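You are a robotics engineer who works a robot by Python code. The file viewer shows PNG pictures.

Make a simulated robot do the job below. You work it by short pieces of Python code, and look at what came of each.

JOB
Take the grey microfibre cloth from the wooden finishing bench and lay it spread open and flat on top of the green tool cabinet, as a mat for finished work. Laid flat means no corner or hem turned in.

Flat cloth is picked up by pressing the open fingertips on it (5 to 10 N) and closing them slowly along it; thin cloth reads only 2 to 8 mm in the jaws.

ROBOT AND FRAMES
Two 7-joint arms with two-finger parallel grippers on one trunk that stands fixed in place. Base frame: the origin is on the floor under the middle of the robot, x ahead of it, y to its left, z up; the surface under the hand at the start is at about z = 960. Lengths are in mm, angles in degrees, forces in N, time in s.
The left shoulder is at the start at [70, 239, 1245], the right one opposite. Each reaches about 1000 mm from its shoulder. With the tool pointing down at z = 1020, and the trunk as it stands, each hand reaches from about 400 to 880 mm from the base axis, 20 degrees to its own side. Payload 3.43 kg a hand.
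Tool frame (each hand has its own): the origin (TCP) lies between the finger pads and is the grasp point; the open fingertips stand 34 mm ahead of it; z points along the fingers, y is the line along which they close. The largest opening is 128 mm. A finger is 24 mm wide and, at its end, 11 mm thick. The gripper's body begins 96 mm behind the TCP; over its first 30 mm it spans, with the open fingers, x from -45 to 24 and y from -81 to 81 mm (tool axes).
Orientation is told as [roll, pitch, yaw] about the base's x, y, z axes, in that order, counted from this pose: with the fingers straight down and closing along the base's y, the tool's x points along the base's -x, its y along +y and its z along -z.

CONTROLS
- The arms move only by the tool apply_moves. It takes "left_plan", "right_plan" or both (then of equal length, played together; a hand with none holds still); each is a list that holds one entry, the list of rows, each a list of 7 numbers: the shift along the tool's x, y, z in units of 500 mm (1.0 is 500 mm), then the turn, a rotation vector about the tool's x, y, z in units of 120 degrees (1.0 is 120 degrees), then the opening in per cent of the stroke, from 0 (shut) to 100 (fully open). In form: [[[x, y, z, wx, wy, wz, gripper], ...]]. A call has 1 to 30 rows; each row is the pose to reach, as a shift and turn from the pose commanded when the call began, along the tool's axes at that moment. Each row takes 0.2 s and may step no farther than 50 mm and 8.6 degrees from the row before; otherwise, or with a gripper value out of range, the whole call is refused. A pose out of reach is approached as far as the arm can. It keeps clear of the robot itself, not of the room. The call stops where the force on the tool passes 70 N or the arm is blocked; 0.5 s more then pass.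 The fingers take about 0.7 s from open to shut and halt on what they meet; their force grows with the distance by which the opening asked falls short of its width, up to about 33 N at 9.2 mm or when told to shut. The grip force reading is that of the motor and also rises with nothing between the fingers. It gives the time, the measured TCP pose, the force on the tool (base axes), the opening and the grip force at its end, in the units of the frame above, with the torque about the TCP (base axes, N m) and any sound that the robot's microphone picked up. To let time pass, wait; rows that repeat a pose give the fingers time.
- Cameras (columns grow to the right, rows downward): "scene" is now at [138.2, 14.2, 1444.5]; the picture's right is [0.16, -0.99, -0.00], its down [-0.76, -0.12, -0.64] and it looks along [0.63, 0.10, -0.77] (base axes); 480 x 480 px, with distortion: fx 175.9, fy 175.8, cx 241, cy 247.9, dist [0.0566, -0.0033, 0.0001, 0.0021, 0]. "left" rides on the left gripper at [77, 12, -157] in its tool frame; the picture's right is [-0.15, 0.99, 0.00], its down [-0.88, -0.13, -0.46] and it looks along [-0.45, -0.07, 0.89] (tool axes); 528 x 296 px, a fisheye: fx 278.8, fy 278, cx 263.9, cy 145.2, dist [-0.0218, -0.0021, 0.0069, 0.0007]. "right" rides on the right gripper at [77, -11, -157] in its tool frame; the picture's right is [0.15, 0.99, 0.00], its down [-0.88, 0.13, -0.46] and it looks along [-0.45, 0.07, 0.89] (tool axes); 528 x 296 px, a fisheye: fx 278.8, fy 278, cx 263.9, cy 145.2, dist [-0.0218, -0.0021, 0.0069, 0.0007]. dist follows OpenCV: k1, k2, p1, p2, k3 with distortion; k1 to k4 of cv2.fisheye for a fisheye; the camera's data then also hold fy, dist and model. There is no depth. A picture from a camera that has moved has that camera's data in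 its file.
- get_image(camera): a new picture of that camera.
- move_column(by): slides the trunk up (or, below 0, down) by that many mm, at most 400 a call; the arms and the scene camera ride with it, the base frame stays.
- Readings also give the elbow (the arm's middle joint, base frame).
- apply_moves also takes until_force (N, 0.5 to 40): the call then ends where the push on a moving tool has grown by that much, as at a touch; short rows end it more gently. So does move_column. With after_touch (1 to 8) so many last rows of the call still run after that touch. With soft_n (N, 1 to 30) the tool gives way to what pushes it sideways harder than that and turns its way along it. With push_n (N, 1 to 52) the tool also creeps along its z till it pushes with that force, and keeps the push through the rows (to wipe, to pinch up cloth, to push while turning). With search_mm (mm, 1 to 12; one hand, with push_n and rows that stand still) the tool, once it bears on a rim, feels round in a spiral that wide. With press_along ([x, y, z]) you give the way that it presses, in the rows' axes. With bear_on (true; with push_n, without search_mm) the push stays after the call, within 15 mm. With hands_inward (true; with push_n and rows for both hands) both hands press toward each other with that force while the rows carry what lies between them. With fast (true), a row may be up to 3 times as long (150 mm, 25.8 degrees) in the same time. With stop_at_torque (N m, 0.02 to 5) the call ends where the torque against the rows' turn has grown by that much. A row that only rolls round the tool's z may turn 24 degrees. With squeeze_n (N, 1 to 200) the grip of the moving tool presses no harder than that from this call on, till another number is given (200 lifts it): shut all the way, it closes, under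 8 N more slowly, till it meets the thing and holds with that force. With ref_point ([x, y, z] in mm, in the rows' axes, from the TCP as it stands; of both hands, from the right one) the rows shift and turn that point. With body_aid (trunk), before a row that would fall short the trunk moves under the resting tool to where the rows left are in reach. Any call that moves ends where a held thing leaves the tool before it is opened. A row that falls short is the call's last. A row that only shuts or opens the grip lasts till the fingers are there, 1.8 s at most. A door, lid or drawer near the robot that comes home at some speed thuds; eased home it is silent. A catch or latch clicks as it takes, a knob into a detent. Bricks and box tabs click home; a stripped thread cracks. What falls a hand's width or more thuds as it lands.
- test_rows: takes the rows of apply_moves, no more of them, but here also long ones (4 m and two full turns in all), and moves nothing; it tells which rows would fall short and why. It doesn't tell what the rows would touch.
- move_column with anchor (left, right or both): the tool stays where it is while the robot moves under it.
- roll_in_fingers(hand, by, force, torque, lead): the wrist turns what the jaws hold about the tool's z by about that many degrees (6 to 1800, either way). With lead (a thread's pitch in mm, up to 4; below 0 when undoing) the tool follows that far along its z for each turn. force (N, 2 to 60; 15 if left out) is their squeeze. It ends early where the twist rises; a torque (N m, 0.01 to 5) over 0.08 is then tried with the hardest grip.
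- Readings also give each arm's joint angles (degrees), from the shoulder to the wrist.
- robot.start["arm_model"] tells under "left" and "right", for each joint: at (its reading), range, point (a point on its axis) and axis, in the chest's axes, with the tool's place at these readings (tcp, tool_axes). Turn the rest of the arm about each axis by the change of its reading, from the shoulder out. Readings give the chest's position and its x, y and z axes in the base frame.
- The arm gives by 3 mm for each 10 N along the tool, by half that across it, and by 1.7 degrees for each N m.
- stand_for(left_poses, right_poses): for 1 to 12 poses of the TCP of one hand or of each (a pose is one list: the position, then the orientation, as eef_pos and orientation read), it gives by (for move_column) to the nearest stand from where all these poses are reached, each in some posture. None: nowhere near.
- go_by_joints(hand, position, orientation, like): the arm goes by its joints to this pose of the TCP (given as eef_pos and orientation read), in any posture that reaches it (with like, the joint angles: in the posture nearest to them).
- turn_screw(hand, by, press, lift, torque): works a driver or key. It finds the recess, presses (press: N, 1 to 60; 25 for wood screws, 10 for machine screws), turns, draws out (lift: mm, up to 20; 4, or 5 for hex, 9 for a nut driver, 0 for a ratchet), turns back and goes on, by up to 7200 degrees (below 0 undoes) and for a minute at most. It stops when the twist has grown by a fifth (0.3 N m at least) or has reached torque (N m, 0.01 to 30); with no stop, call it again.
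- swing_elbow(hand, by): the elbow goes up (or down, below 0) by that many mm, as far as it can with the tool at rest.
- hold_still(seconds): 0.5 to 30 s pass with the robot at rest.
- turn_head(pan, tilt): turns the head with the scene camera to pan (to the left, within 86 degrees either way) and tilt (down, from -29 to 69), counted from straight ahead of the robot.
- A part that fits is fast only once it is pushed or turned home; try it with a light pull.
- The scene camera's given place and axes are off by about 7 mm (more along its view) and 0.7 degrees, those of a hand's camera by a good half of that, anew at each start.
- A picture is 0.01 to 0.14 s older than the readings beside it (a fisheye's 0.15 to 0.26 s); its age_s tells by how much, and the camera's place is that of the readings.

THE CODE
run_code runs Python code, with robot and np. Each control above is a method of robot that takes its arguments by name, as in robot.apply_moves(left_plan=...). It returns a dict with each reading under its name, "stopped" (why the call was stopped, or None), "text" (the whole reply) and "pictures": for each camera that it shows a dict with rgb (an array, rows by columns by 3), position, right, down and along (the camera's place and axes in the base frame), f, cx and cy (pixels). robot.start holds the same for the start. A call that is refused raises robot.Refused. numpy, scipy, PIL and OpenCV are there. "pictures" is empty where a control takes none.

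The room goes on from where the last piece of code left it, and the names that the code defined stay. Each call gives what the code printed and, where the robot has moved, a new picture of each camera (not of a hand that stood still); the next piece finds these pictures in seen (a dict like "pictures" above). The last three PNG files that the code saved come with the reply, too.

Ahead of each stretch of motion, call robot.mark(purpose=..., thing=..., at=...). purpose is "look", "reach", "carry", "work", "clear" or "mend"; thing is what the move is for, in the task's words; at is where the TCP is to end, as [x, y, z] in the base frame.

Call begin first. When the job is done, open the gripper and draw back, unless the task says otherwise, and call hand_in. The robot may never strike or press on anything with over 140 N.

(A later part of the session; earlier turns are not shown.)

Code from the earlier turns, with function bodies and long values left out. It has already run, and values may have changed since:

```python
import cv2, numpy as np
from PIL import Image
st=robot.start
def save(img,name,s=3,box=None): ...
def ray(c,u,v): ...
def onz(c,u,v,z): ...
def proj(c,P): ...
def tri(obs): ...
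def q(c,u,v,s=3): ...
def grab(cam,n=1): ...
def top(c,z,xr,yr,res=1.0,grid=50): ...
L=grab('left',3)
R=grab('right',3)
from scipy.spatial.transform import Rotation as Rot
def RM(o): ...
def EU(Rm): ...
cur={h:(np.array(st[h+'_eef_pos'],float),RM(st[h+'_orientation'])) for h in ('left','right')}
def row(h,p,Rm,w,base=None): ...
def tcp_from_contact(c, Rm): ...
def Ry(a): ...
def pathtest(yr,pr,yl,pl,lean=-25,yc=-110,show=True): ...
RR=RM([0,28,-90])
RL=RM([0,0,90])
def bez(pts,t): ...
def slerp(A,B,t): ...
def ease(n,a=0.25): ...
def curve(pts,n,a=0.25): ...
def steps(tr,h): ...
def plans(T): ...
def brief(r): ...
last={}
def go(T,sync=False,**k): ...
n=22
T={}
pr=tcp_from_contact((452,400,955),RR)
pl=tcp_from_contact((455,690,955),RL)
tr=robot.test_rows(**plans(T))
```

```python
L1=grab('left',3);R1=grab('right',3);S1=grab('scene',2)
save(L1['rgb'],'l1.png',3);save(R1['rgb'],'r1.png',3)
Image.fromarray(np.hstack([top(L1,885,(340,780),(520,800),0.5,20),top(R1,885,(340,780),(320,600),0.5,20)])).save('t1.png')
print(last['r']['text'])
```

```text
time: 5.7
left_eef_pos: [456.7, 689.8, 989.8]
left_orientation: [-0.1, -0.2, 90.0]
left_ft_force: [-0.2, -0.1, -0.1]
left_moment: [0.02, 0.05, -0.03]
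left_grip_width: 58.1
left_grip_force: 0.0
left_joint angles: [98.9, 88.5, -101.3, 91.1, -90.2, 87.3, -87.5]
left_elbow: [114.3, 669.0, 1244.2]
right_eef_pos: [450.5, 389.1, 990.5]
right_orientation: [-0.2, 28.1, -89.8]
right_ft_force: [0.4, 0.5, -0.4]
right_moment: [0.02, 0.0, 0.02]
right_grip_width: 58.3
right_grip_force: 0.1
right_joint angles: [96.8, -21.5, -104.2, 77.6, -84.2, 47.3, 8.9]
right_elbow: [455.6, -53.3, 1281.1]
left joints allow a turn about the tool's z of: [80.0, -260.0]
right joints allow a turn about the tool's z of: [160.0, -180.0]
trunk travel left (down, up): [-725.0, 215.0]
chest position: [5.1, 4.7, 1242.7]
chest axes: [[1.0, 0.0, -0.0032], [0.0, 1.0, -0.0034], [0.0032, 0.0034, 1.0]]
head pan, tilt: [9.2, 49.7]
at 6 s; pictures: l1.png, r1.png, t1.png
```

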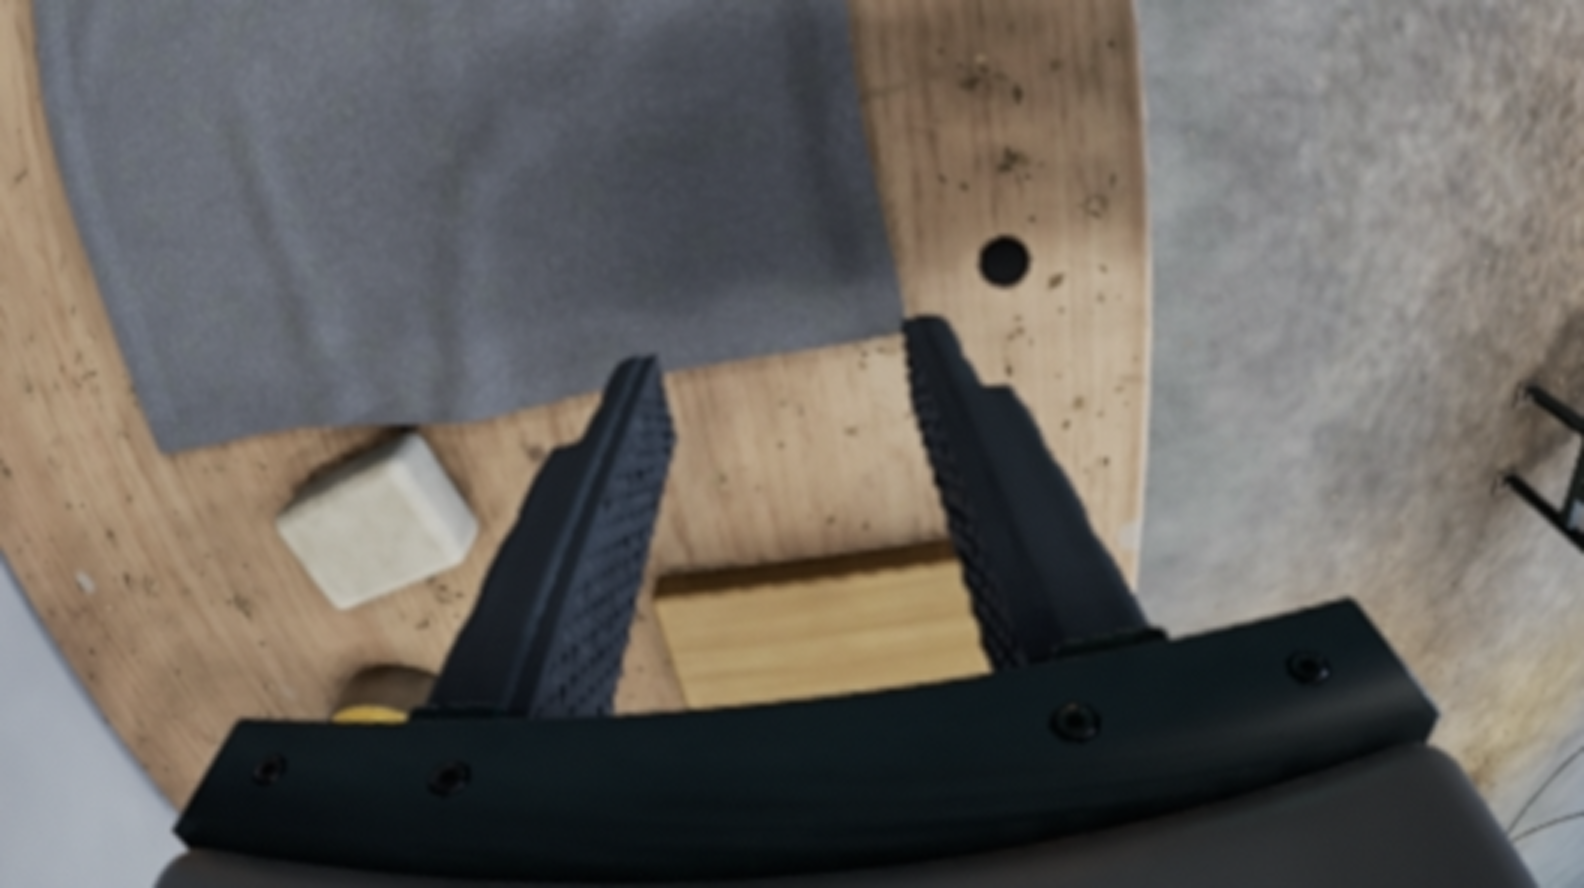

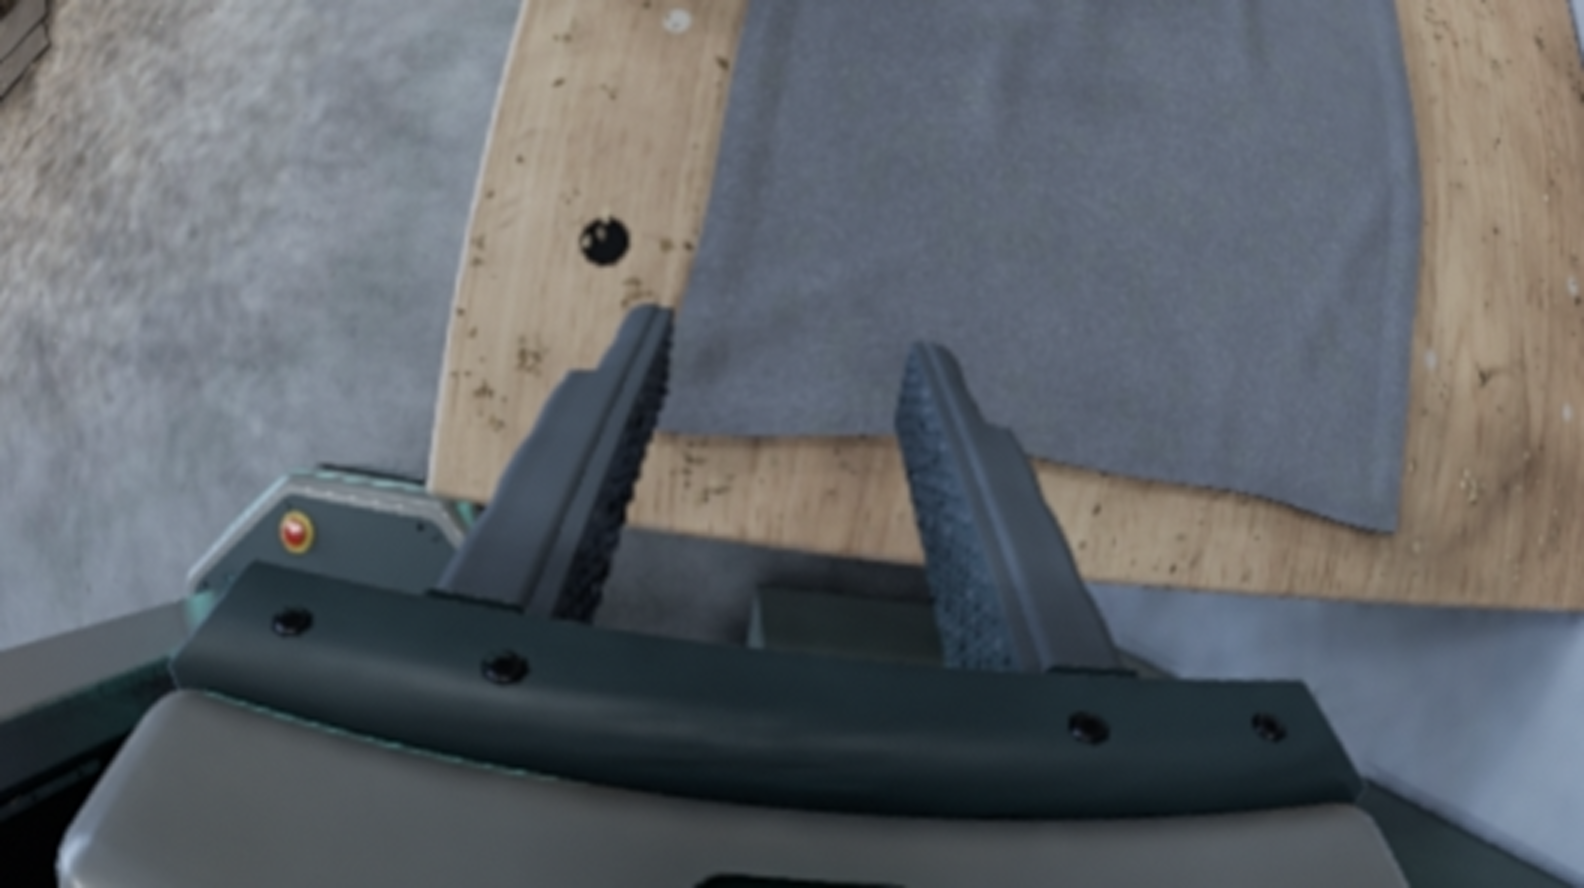

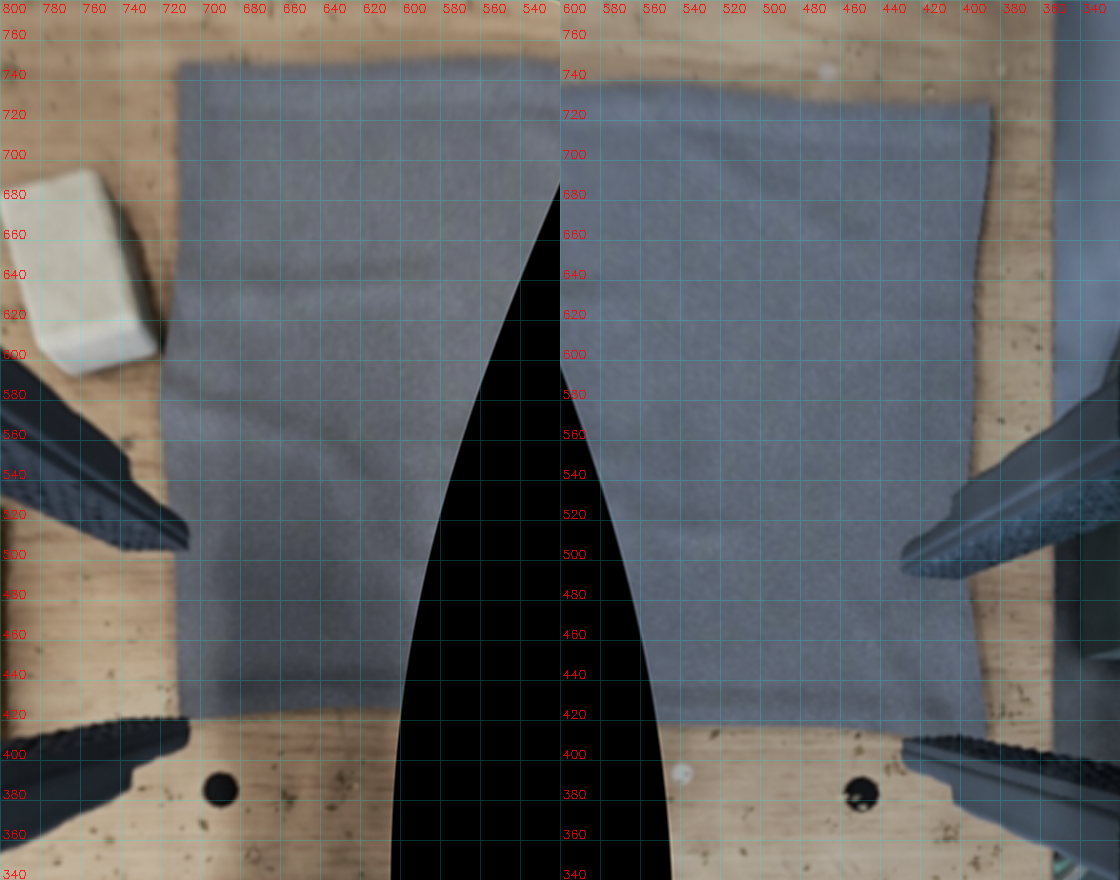

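```python
print('far left',tri([q(L,1301,318),q(L1,164,452)]))
print('far right',tri([q(L,877,357),q(R1,1396,532)]),tri([q(R,1461,373),q(R1,1396,532)]))
print('near right',tri([q(R,1558,10),q(R1,652,433)]))
print('board corner',tri([q(L,1403,35),q(L1,655,597)]))
print('spot',tri([q(L,998,369),q(R1,1431,359)]))
r=last['r']
for h,c in (('left',L1),('right',R1)):
    p=np.array(r[h+'_eef_pos']);Q=RM(r[h+'_orientation']);w=r[h+'_grip_width']/2
    im=cv2.resize(c['rgb'],None,fx=6,fy=6,interpolation=cv2.INTER_CUBIC)
    for sy in (-1,1):
        pts=[p+Q@np.array([x,sy*y,34]) for x,y in ((12,w),(12,w+11),(-12,w+11),(-12,w))]
        uv=((proj(c,pts)+.5)*6-.5).round().astype(np.int32)
        cv2.polylines(im,[uv],True,(255,0,0),1)
    Image.fromarray(im[450:1100,1100:2100]).save(h+'_f.png')
```

```text
far left (array([741.4, 706.8, 886.4]), [2.8, 2.8])
far right (array([736.3, 383.7, 877.8]), [1.4, 1.4]) (array([730.2, 385. , 883.7]), [0.1, 0.1])
near right (array([409.3, 385.9, 884. ]), [0.2, 0.2])
board corner (array([527. , 802.3, 886.3]), [3.6, 3.6])
spot (array([758.4, 467.9, 872.2]), [2.1, 2.1])
at 6 s; pictures: left_f.png, right_f.png
```

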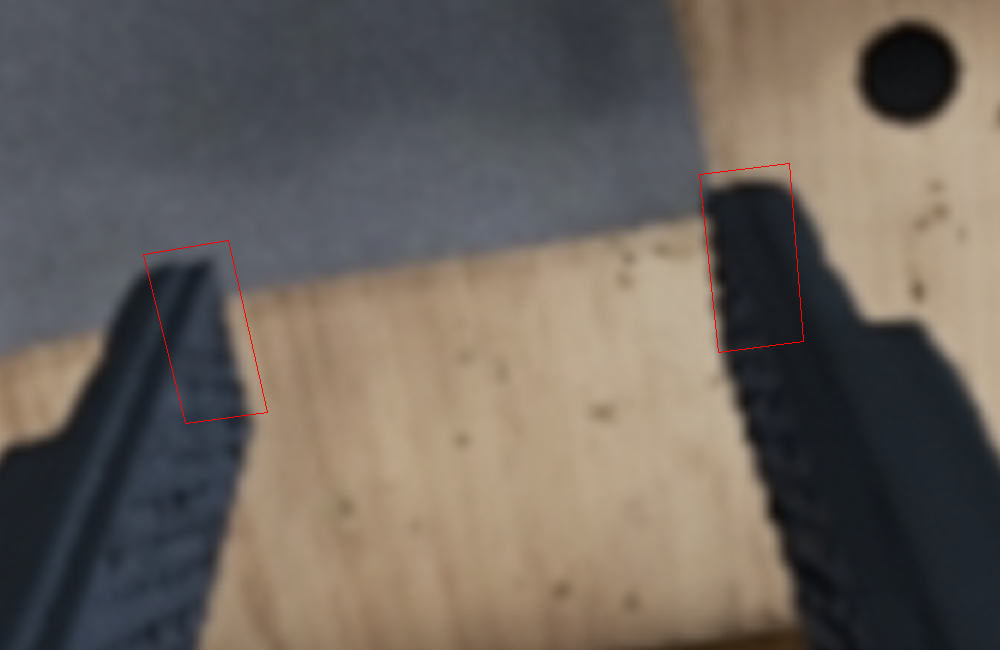

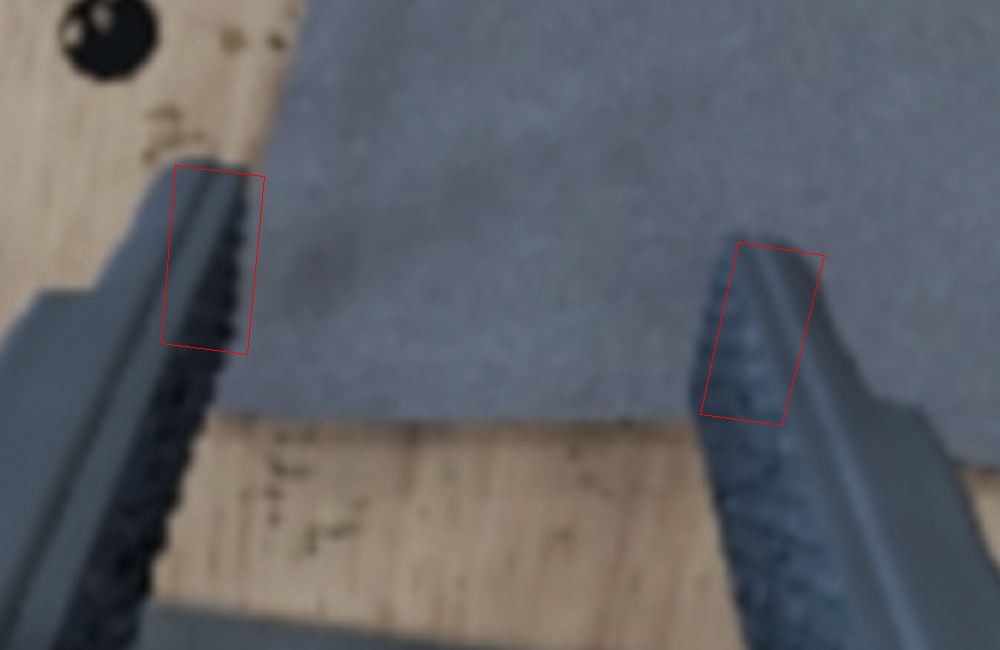

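```python
def meas(h,r=None):
    r=r or last['r']; return np.array(r[h+'_eef_pos'],float),RM(r[h+'_orientation'])
def line(h,p,Q,w,n,w0=None,a=0.3):
    e=ease(n,a); w0=w if w0 is None else w0
    return [(cur[h][0]+(np.array(p)-cur[h][0])*s,slerp(cur[h][1],Q,s),w0+(w-w0)*s) for s in e]
off={h:cur[h][0]-meas(h)[0] for h in cur}; print(off)
pr=tcp_from_contact((455,401,893),RR); pl=tcp_from_contact((463,695,893),RL)
T={'right':line('right',pr+off['right'],RR,58,5),'left':line('left',pl+off['left'],RL,58,5)}
print(robot.test_rows(**plans(T))['text'],pr,pl)
robot.mark(purpose='reach',thing='grey microfibre cloth',at=[float(x) for x in pr-[0,0,10]])
r=go(T)
def overlay(h,c,r,name,z=None):
    save(c['rgb'],name,5,(150,40,380,220))
for h in ('left','right'): overlay(h,grab(h,2),r,h+'_f.png')
```

```text
{'left': array([-1.7,  0.2, -0.8]), 'right': array([ 1.5       ,  3.76744279, -0.78506621])}
every row is in reach [455.         393.86744279 927.71493379] [463. 695. 927.]
t 7.3 stopped None
left [459.7, 694.7, 927.6] [0.0, -0.1, 90.0] F [-0.2, -0.1, 0.8] M [-0.02, -0.02, 0.02] w 58.1 gf 0.0 [92.2, 86.6, -104.4, 88.1, -89.7, 77.7, -88.6]
right [453.0, 394.3, 927.2] [-0.3, 28.1, -89.8] F [0.4, 0.5, 1.0] M [0.02, 0.01, 0.02] w 58.3 gf 0.1 [90.8, -23.1, -108.7, 73.9, -87.5, 44.0, 7.7]
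at 7 s; pictures: scene, right, left, left_f.png, right_f.png
```

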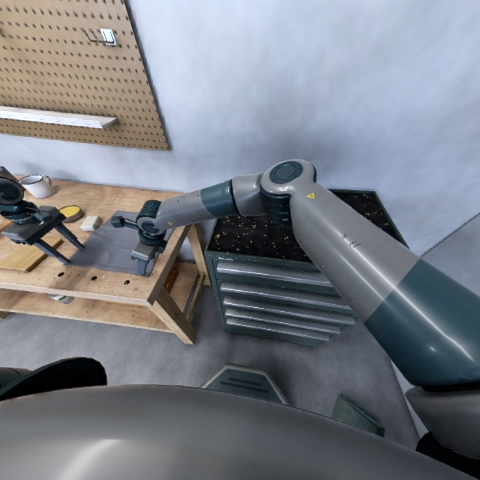

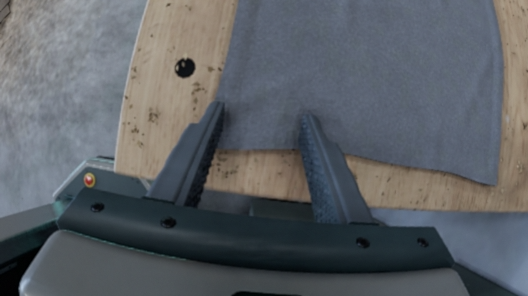

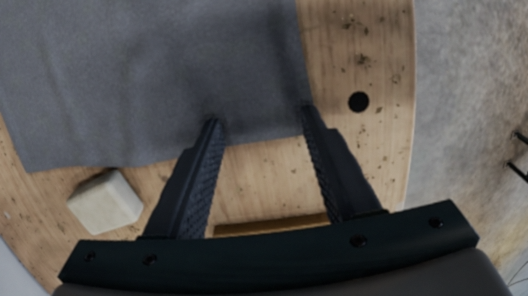

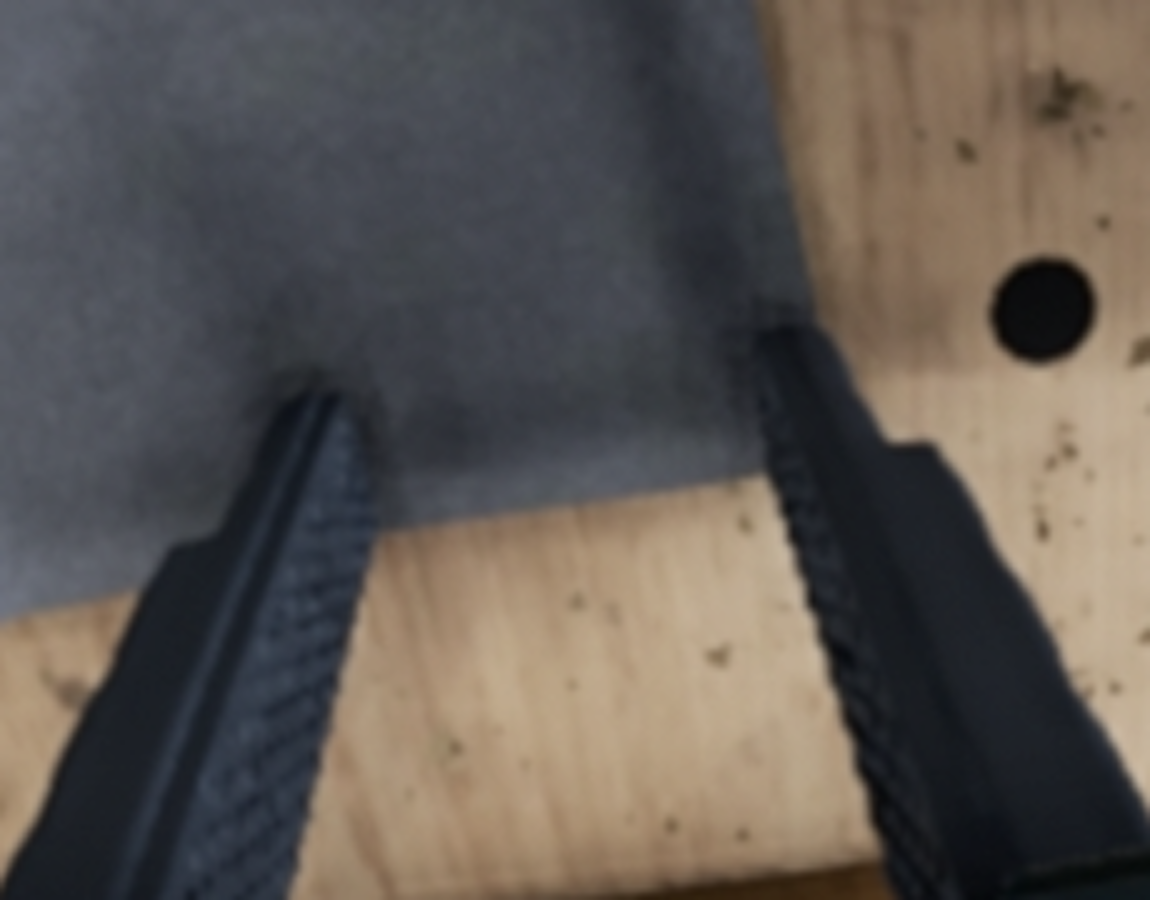

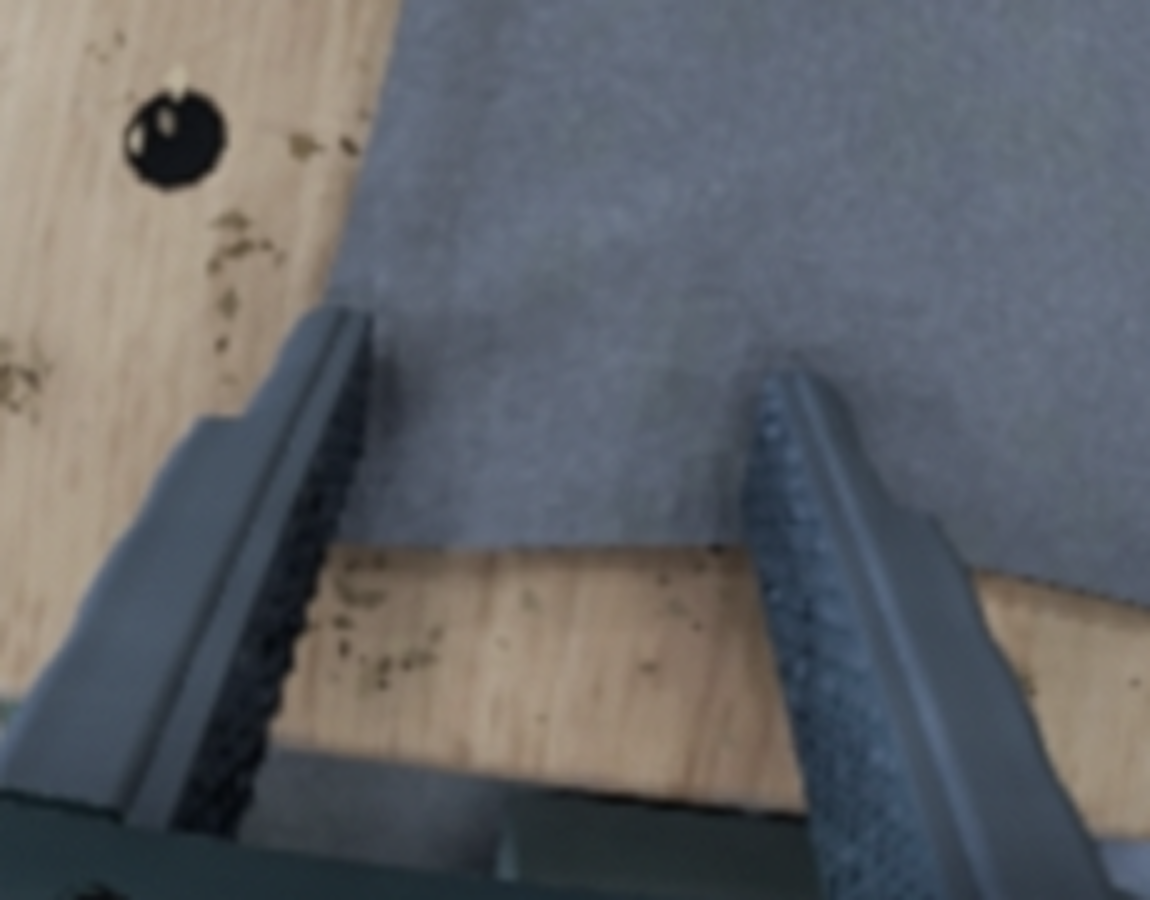

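```python
RR=RM([0,31,-90])
off={h:cur[h][0]-meas(h)[0] for h in cur}
pr=tcp_from_contact((456,399,892.5),RR)+off['right']; pl=np.array([463.5,695,927.6])+off['left']
print(robot.test_rows(right_plan=[[row('right',pr,RR,58),row('right',pr+RR[:,2]*18,RR,58)]])['text'])
T={'right':line('right',pr,RR,58,2)+[(pr,RR,58)]*6,'left':line('left',pl,RL,58,2)+[(pl,RL,58)]*6}
robot.mark(purpose='reach',thing='grey microfibre cloth',at=[456,398,918])
r=go(T,sync=True,push_n=7)
print(r['text'])
for h in ('left','right'): overlay(h,grab(h,2),r,h+'_f.png')
```

```text
every row is in reach
t 9.0 stopped None
left [463.8, 693.3, 918.1] [0.0, -0.2, 90.0] F [-0.7, 1.7, 7.2] M [-0.01, 0.06, 0.0] w 58.0 gf 0.0 [90.9, 85.6, -104.8, 86.8, -89.5, 76.0, -88.9]
right [458.0, 396.2, 918.8] [-0.2, 30.7, -89.7] F [-0.1, -1.4, 6.9] M [-0.06, 0.0, 0.01] w 58.3 gf 0.1 [89.1, -22.2, -109.3, 74.0, -89.5, 40.9, 7.8]
time: 9.0
left_eef_pos: [463.8, 693.3, 918.1]
left_orientation: [0.0, -0.2, 90.0]
left_ft_force: [-0.7, 1.7, 7.2]
left_mean force: [-0.47, 0.57, 3.14]
left_moment: [-0.01, 0.06, 0.0]
left_grip_width: 58.0
left_grip_force: 0.0
left_joint angles: [90.9, 85.6, -104.8, 86.8, -89.5, 76.0, -88.9]
left_elbow: [134.9, 663.6, 1237.4]
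right_eef_pos: [458.0, 396.2, 918.8]
right_orientation: [-0.2, 30.7, -89.7]
right_ft_force: [-0.1, -1.4, 6.9]
right_mean force: [0.33, -0.72, 2.66]
right_moment: [-0.06, 0.0, 0.01]
right_grip_width: 58.3
right_grip_force: 0.1
right_joint angles: [89.1, -22.2, -109.3, 74.0, -89.5, 40.9, 7.8]
right_elbow: [452.1, -46.8, 1225.1]
left joints allow a turn about the tool's z of: [80.0, -260.0]
right joints allow a turn about the tool's z of: [160.0, -180.0]
trunk travel left (down, up): [-725.0, 215.0]
chest position: [3.5, 3.6, 1243.2]
chest axes: [[1.0, 0.0, -0.0023], [0.0, 1.0, -0.0024], [0.0023, 0.0024, 1.0]]
head pan, tilt: [9.2, 49.7]
at 9 s; pictures: scene, right, left, left_f.png, right_f.png
```

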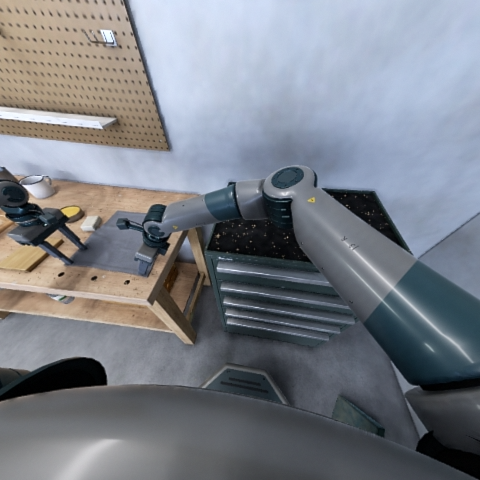

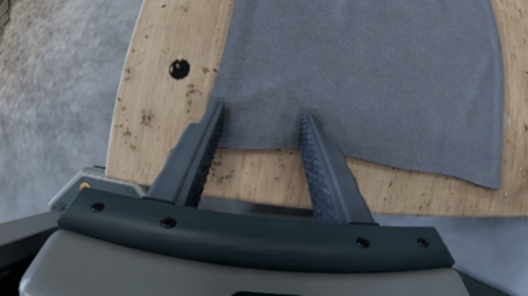

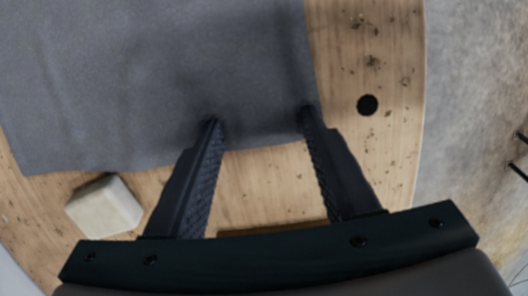

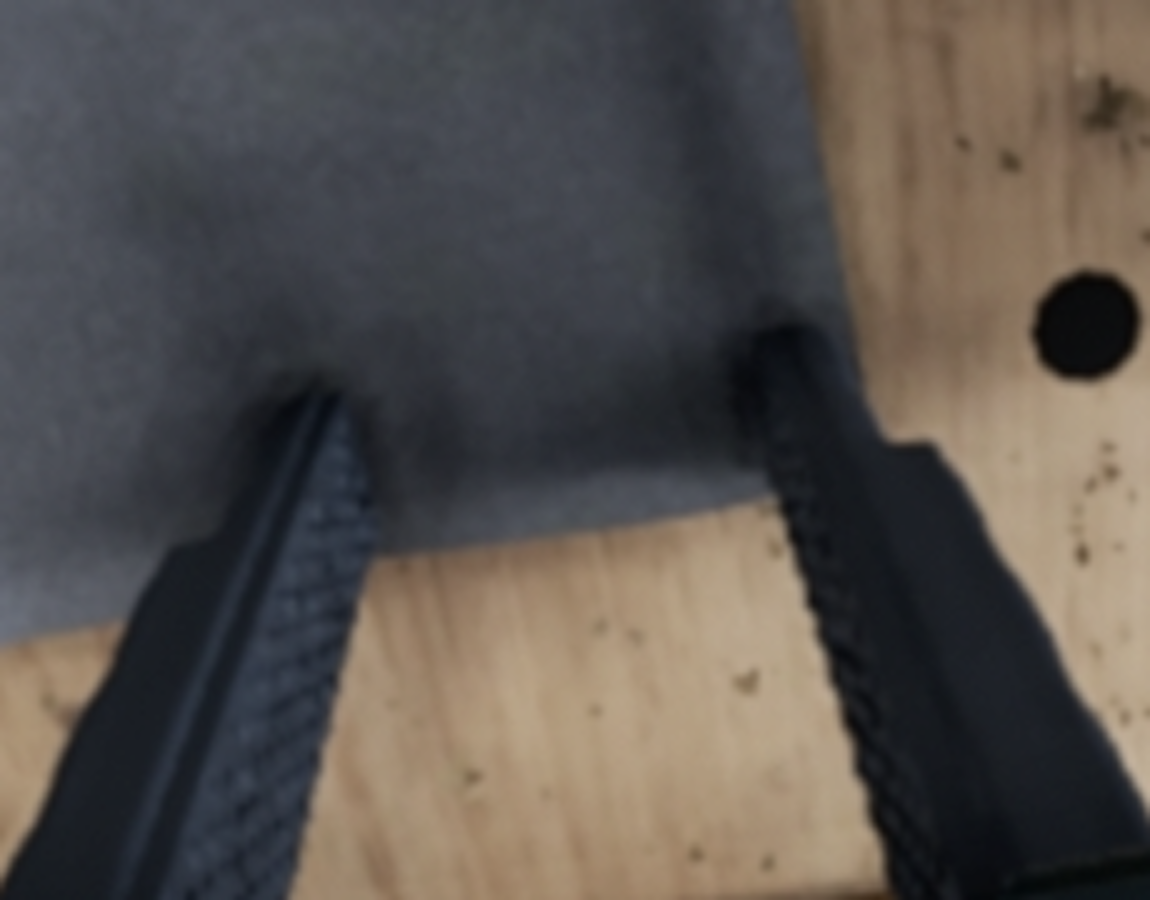

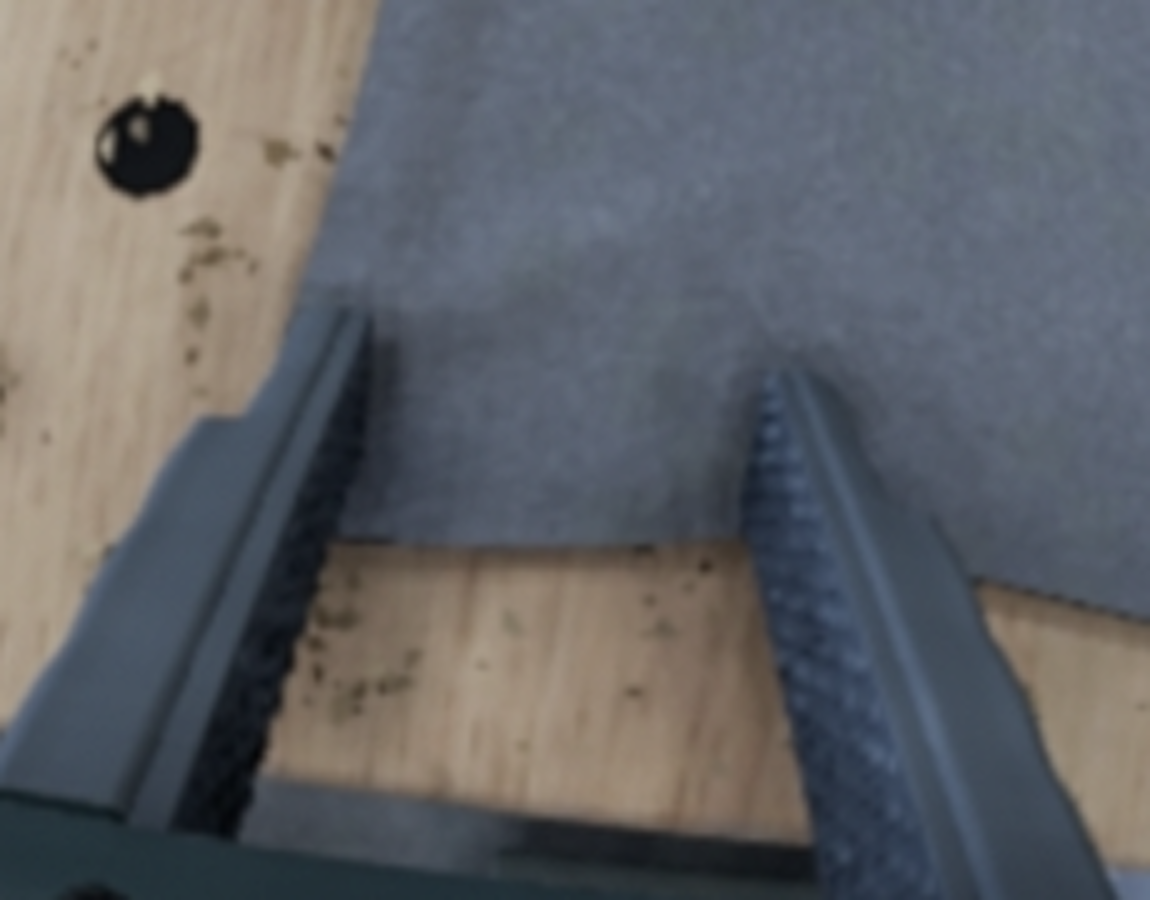

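```python
ws=list(np.linspace(58,0,12)[1:])+[0]
T={h:[(cur[h][0],cur[h][1],w) for w in ws] for h in cur}
robot.mark(purpose='reach',thing='grey microfibre cloth',at=[458,396,919])
r=go(T,sync=True,push_n=7)
for h in ('left','right'): overlay(h,grab(h,2),r,h+'_f.png')
```

```text
t 32.2 stopped None
left [464.2, 693.0, 918.1] [0.1, -0.1, 90.1] F [-1.2, -0.9, 6.1] M [0.02, 0.05, -0.03] w 9.1 gf 14.7 [90.6, 85.5, -104.5, 86.6, -89.3, 76.1, -88.9]
right [458.1, 397.9, 917.9] [-0.4, 31.1, -90.1] F [-0.5, -0.4, 8.6] M [0.07, 0.01, -0.03] w 7.5 gf 30.6 [88.7, -22.1, -109.1, 73.8, -89.7, 40.7, 7.6]
at 32 s; pictures: scene, right, left, left_f.png, right_f.png
```

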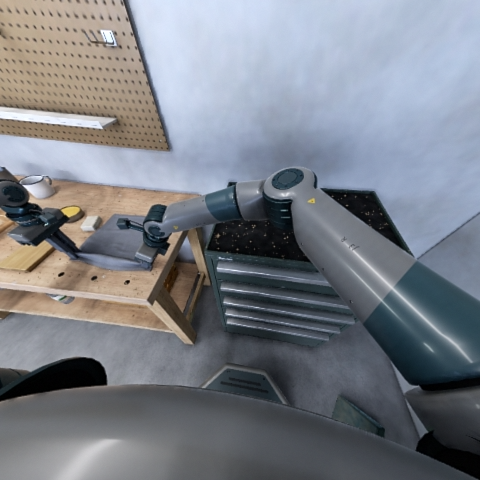

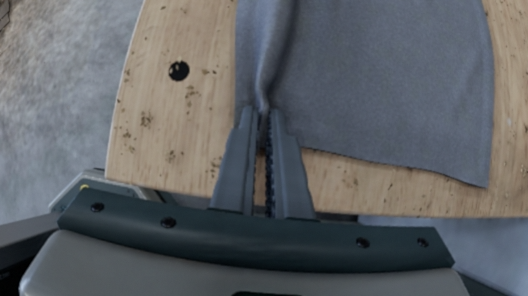

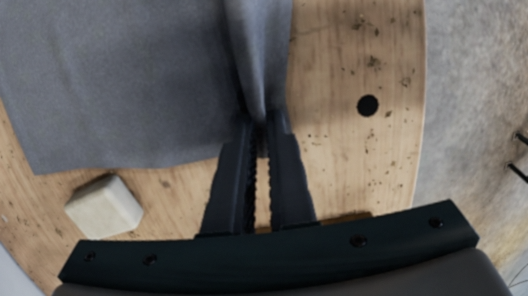

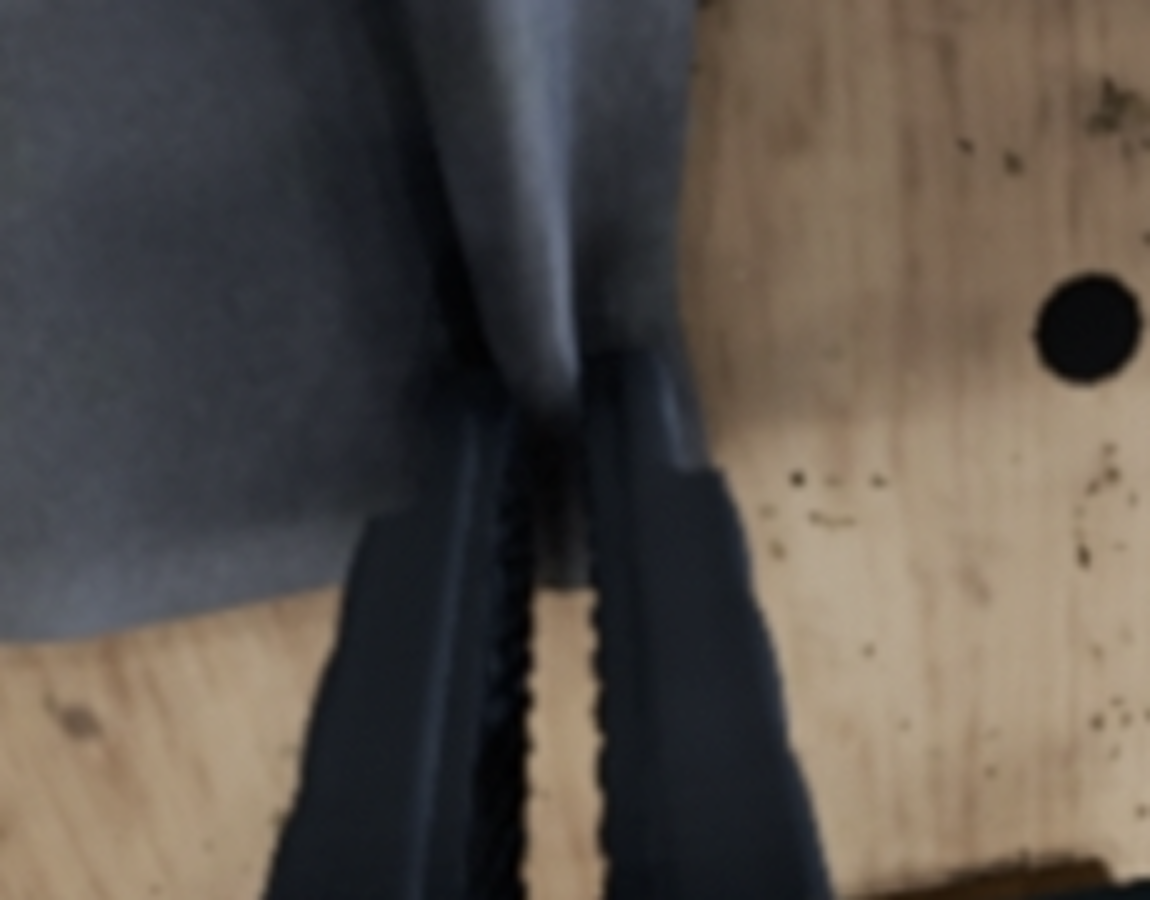

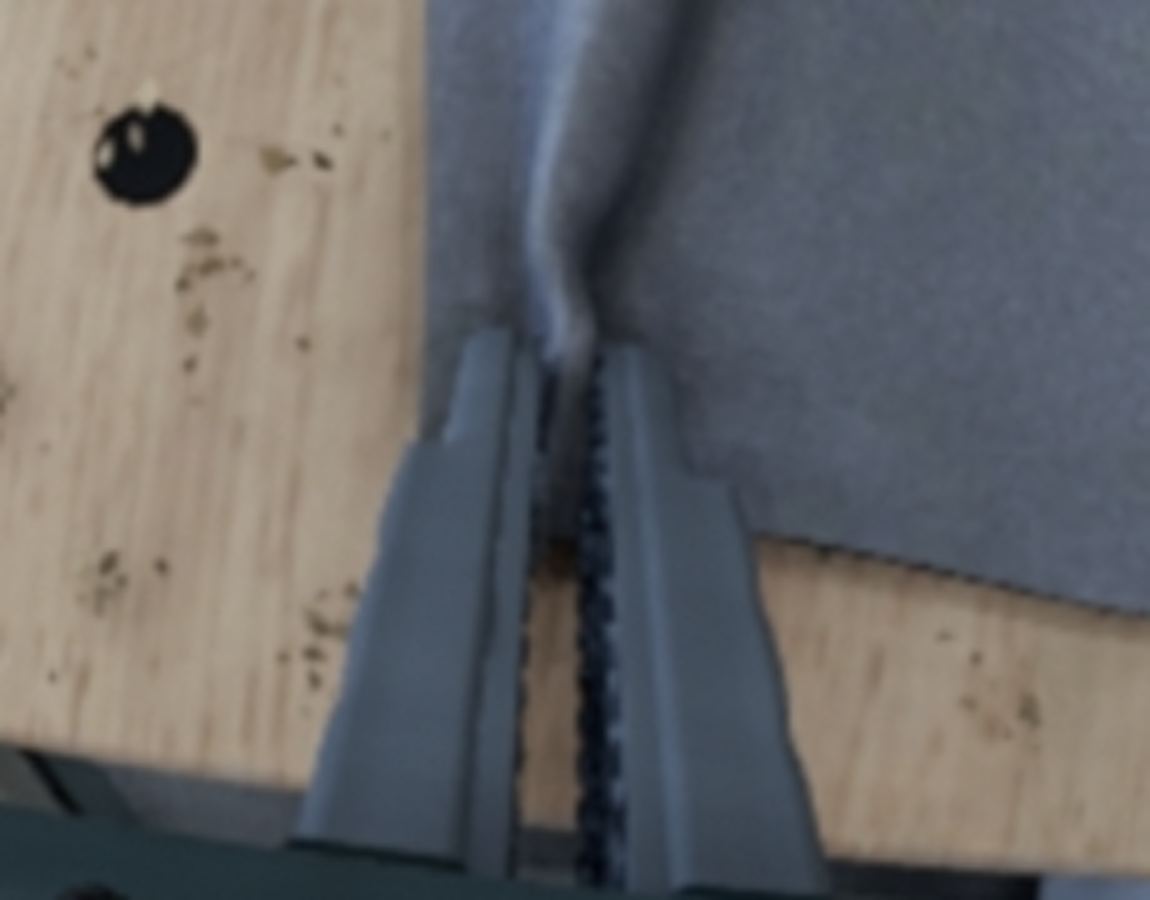

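```python
G={h:(cur[h][0].copy(),cur[h][1].copy()) for h in cur}
print(G)
n=7
P,e=curve([(0,0,0),(0,0,50),(55,-5,120)],n)
T={h:[(G[h][0]+d,G[h][1],0) for d in P] for h in cur}
tr=robot.test_rows(**plans(T)); print(tr['text'])
if 'every row' in tr['text']:
    robot.mark(purpose='carry',thing='grey microfibre cloth',at=[float(x) for x in T['right'][-1][0]])
    r=go(T)
    for h in ('left','right'): overlay(h,grab(h,2),r,h+'_f.png')
    save(grab('scene',2)['rgb'],'s.png',6,(0,140,240,320))
```

```text
{'left': (array([464.2, 693. , 918.1]), array([[ 0.00174533, -0.99999695, -0.00174837],
       [-0.99999695, -0.00174837,  0.00174228],
       [-0.00174533,  0.00174533, -0.99999695]])), 'right': (array([458.1, 397.9, 917.9]), array([[ 0.00149447,  0.9999804 , -0.00607975],
       [ 0.85626578,  0.00186076,  0.51653214],
       [ 0.51653333, -0.00597782, -0.85624622]]))}
every row is in reach
t 34.1 stopped None
left [518.2, 688.7, 1035.0] [0.2, 0.0, 90.1] F [0.1, -0.4, -0.8] M [-0.04, -0.01, -0.04] w 9.0 gf 15.7 [98.1, 79.7, -95.1, 80.3, -89.3, 93.0, -89.3]
right [510.7, 392.4, 1033.7] [-0.1, 30.8, -89.9] F [-0.5, -0.6, -0.1] M [-0.02, 0.05, -0.07] w 7.2 gf 30.6 [96.0, -19.6, -98.5, 69.1, -79.4, 51.3, -3.2]
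at 34 s; pictures: scene, right, left, left_f.png, right_f.png, s.png
```

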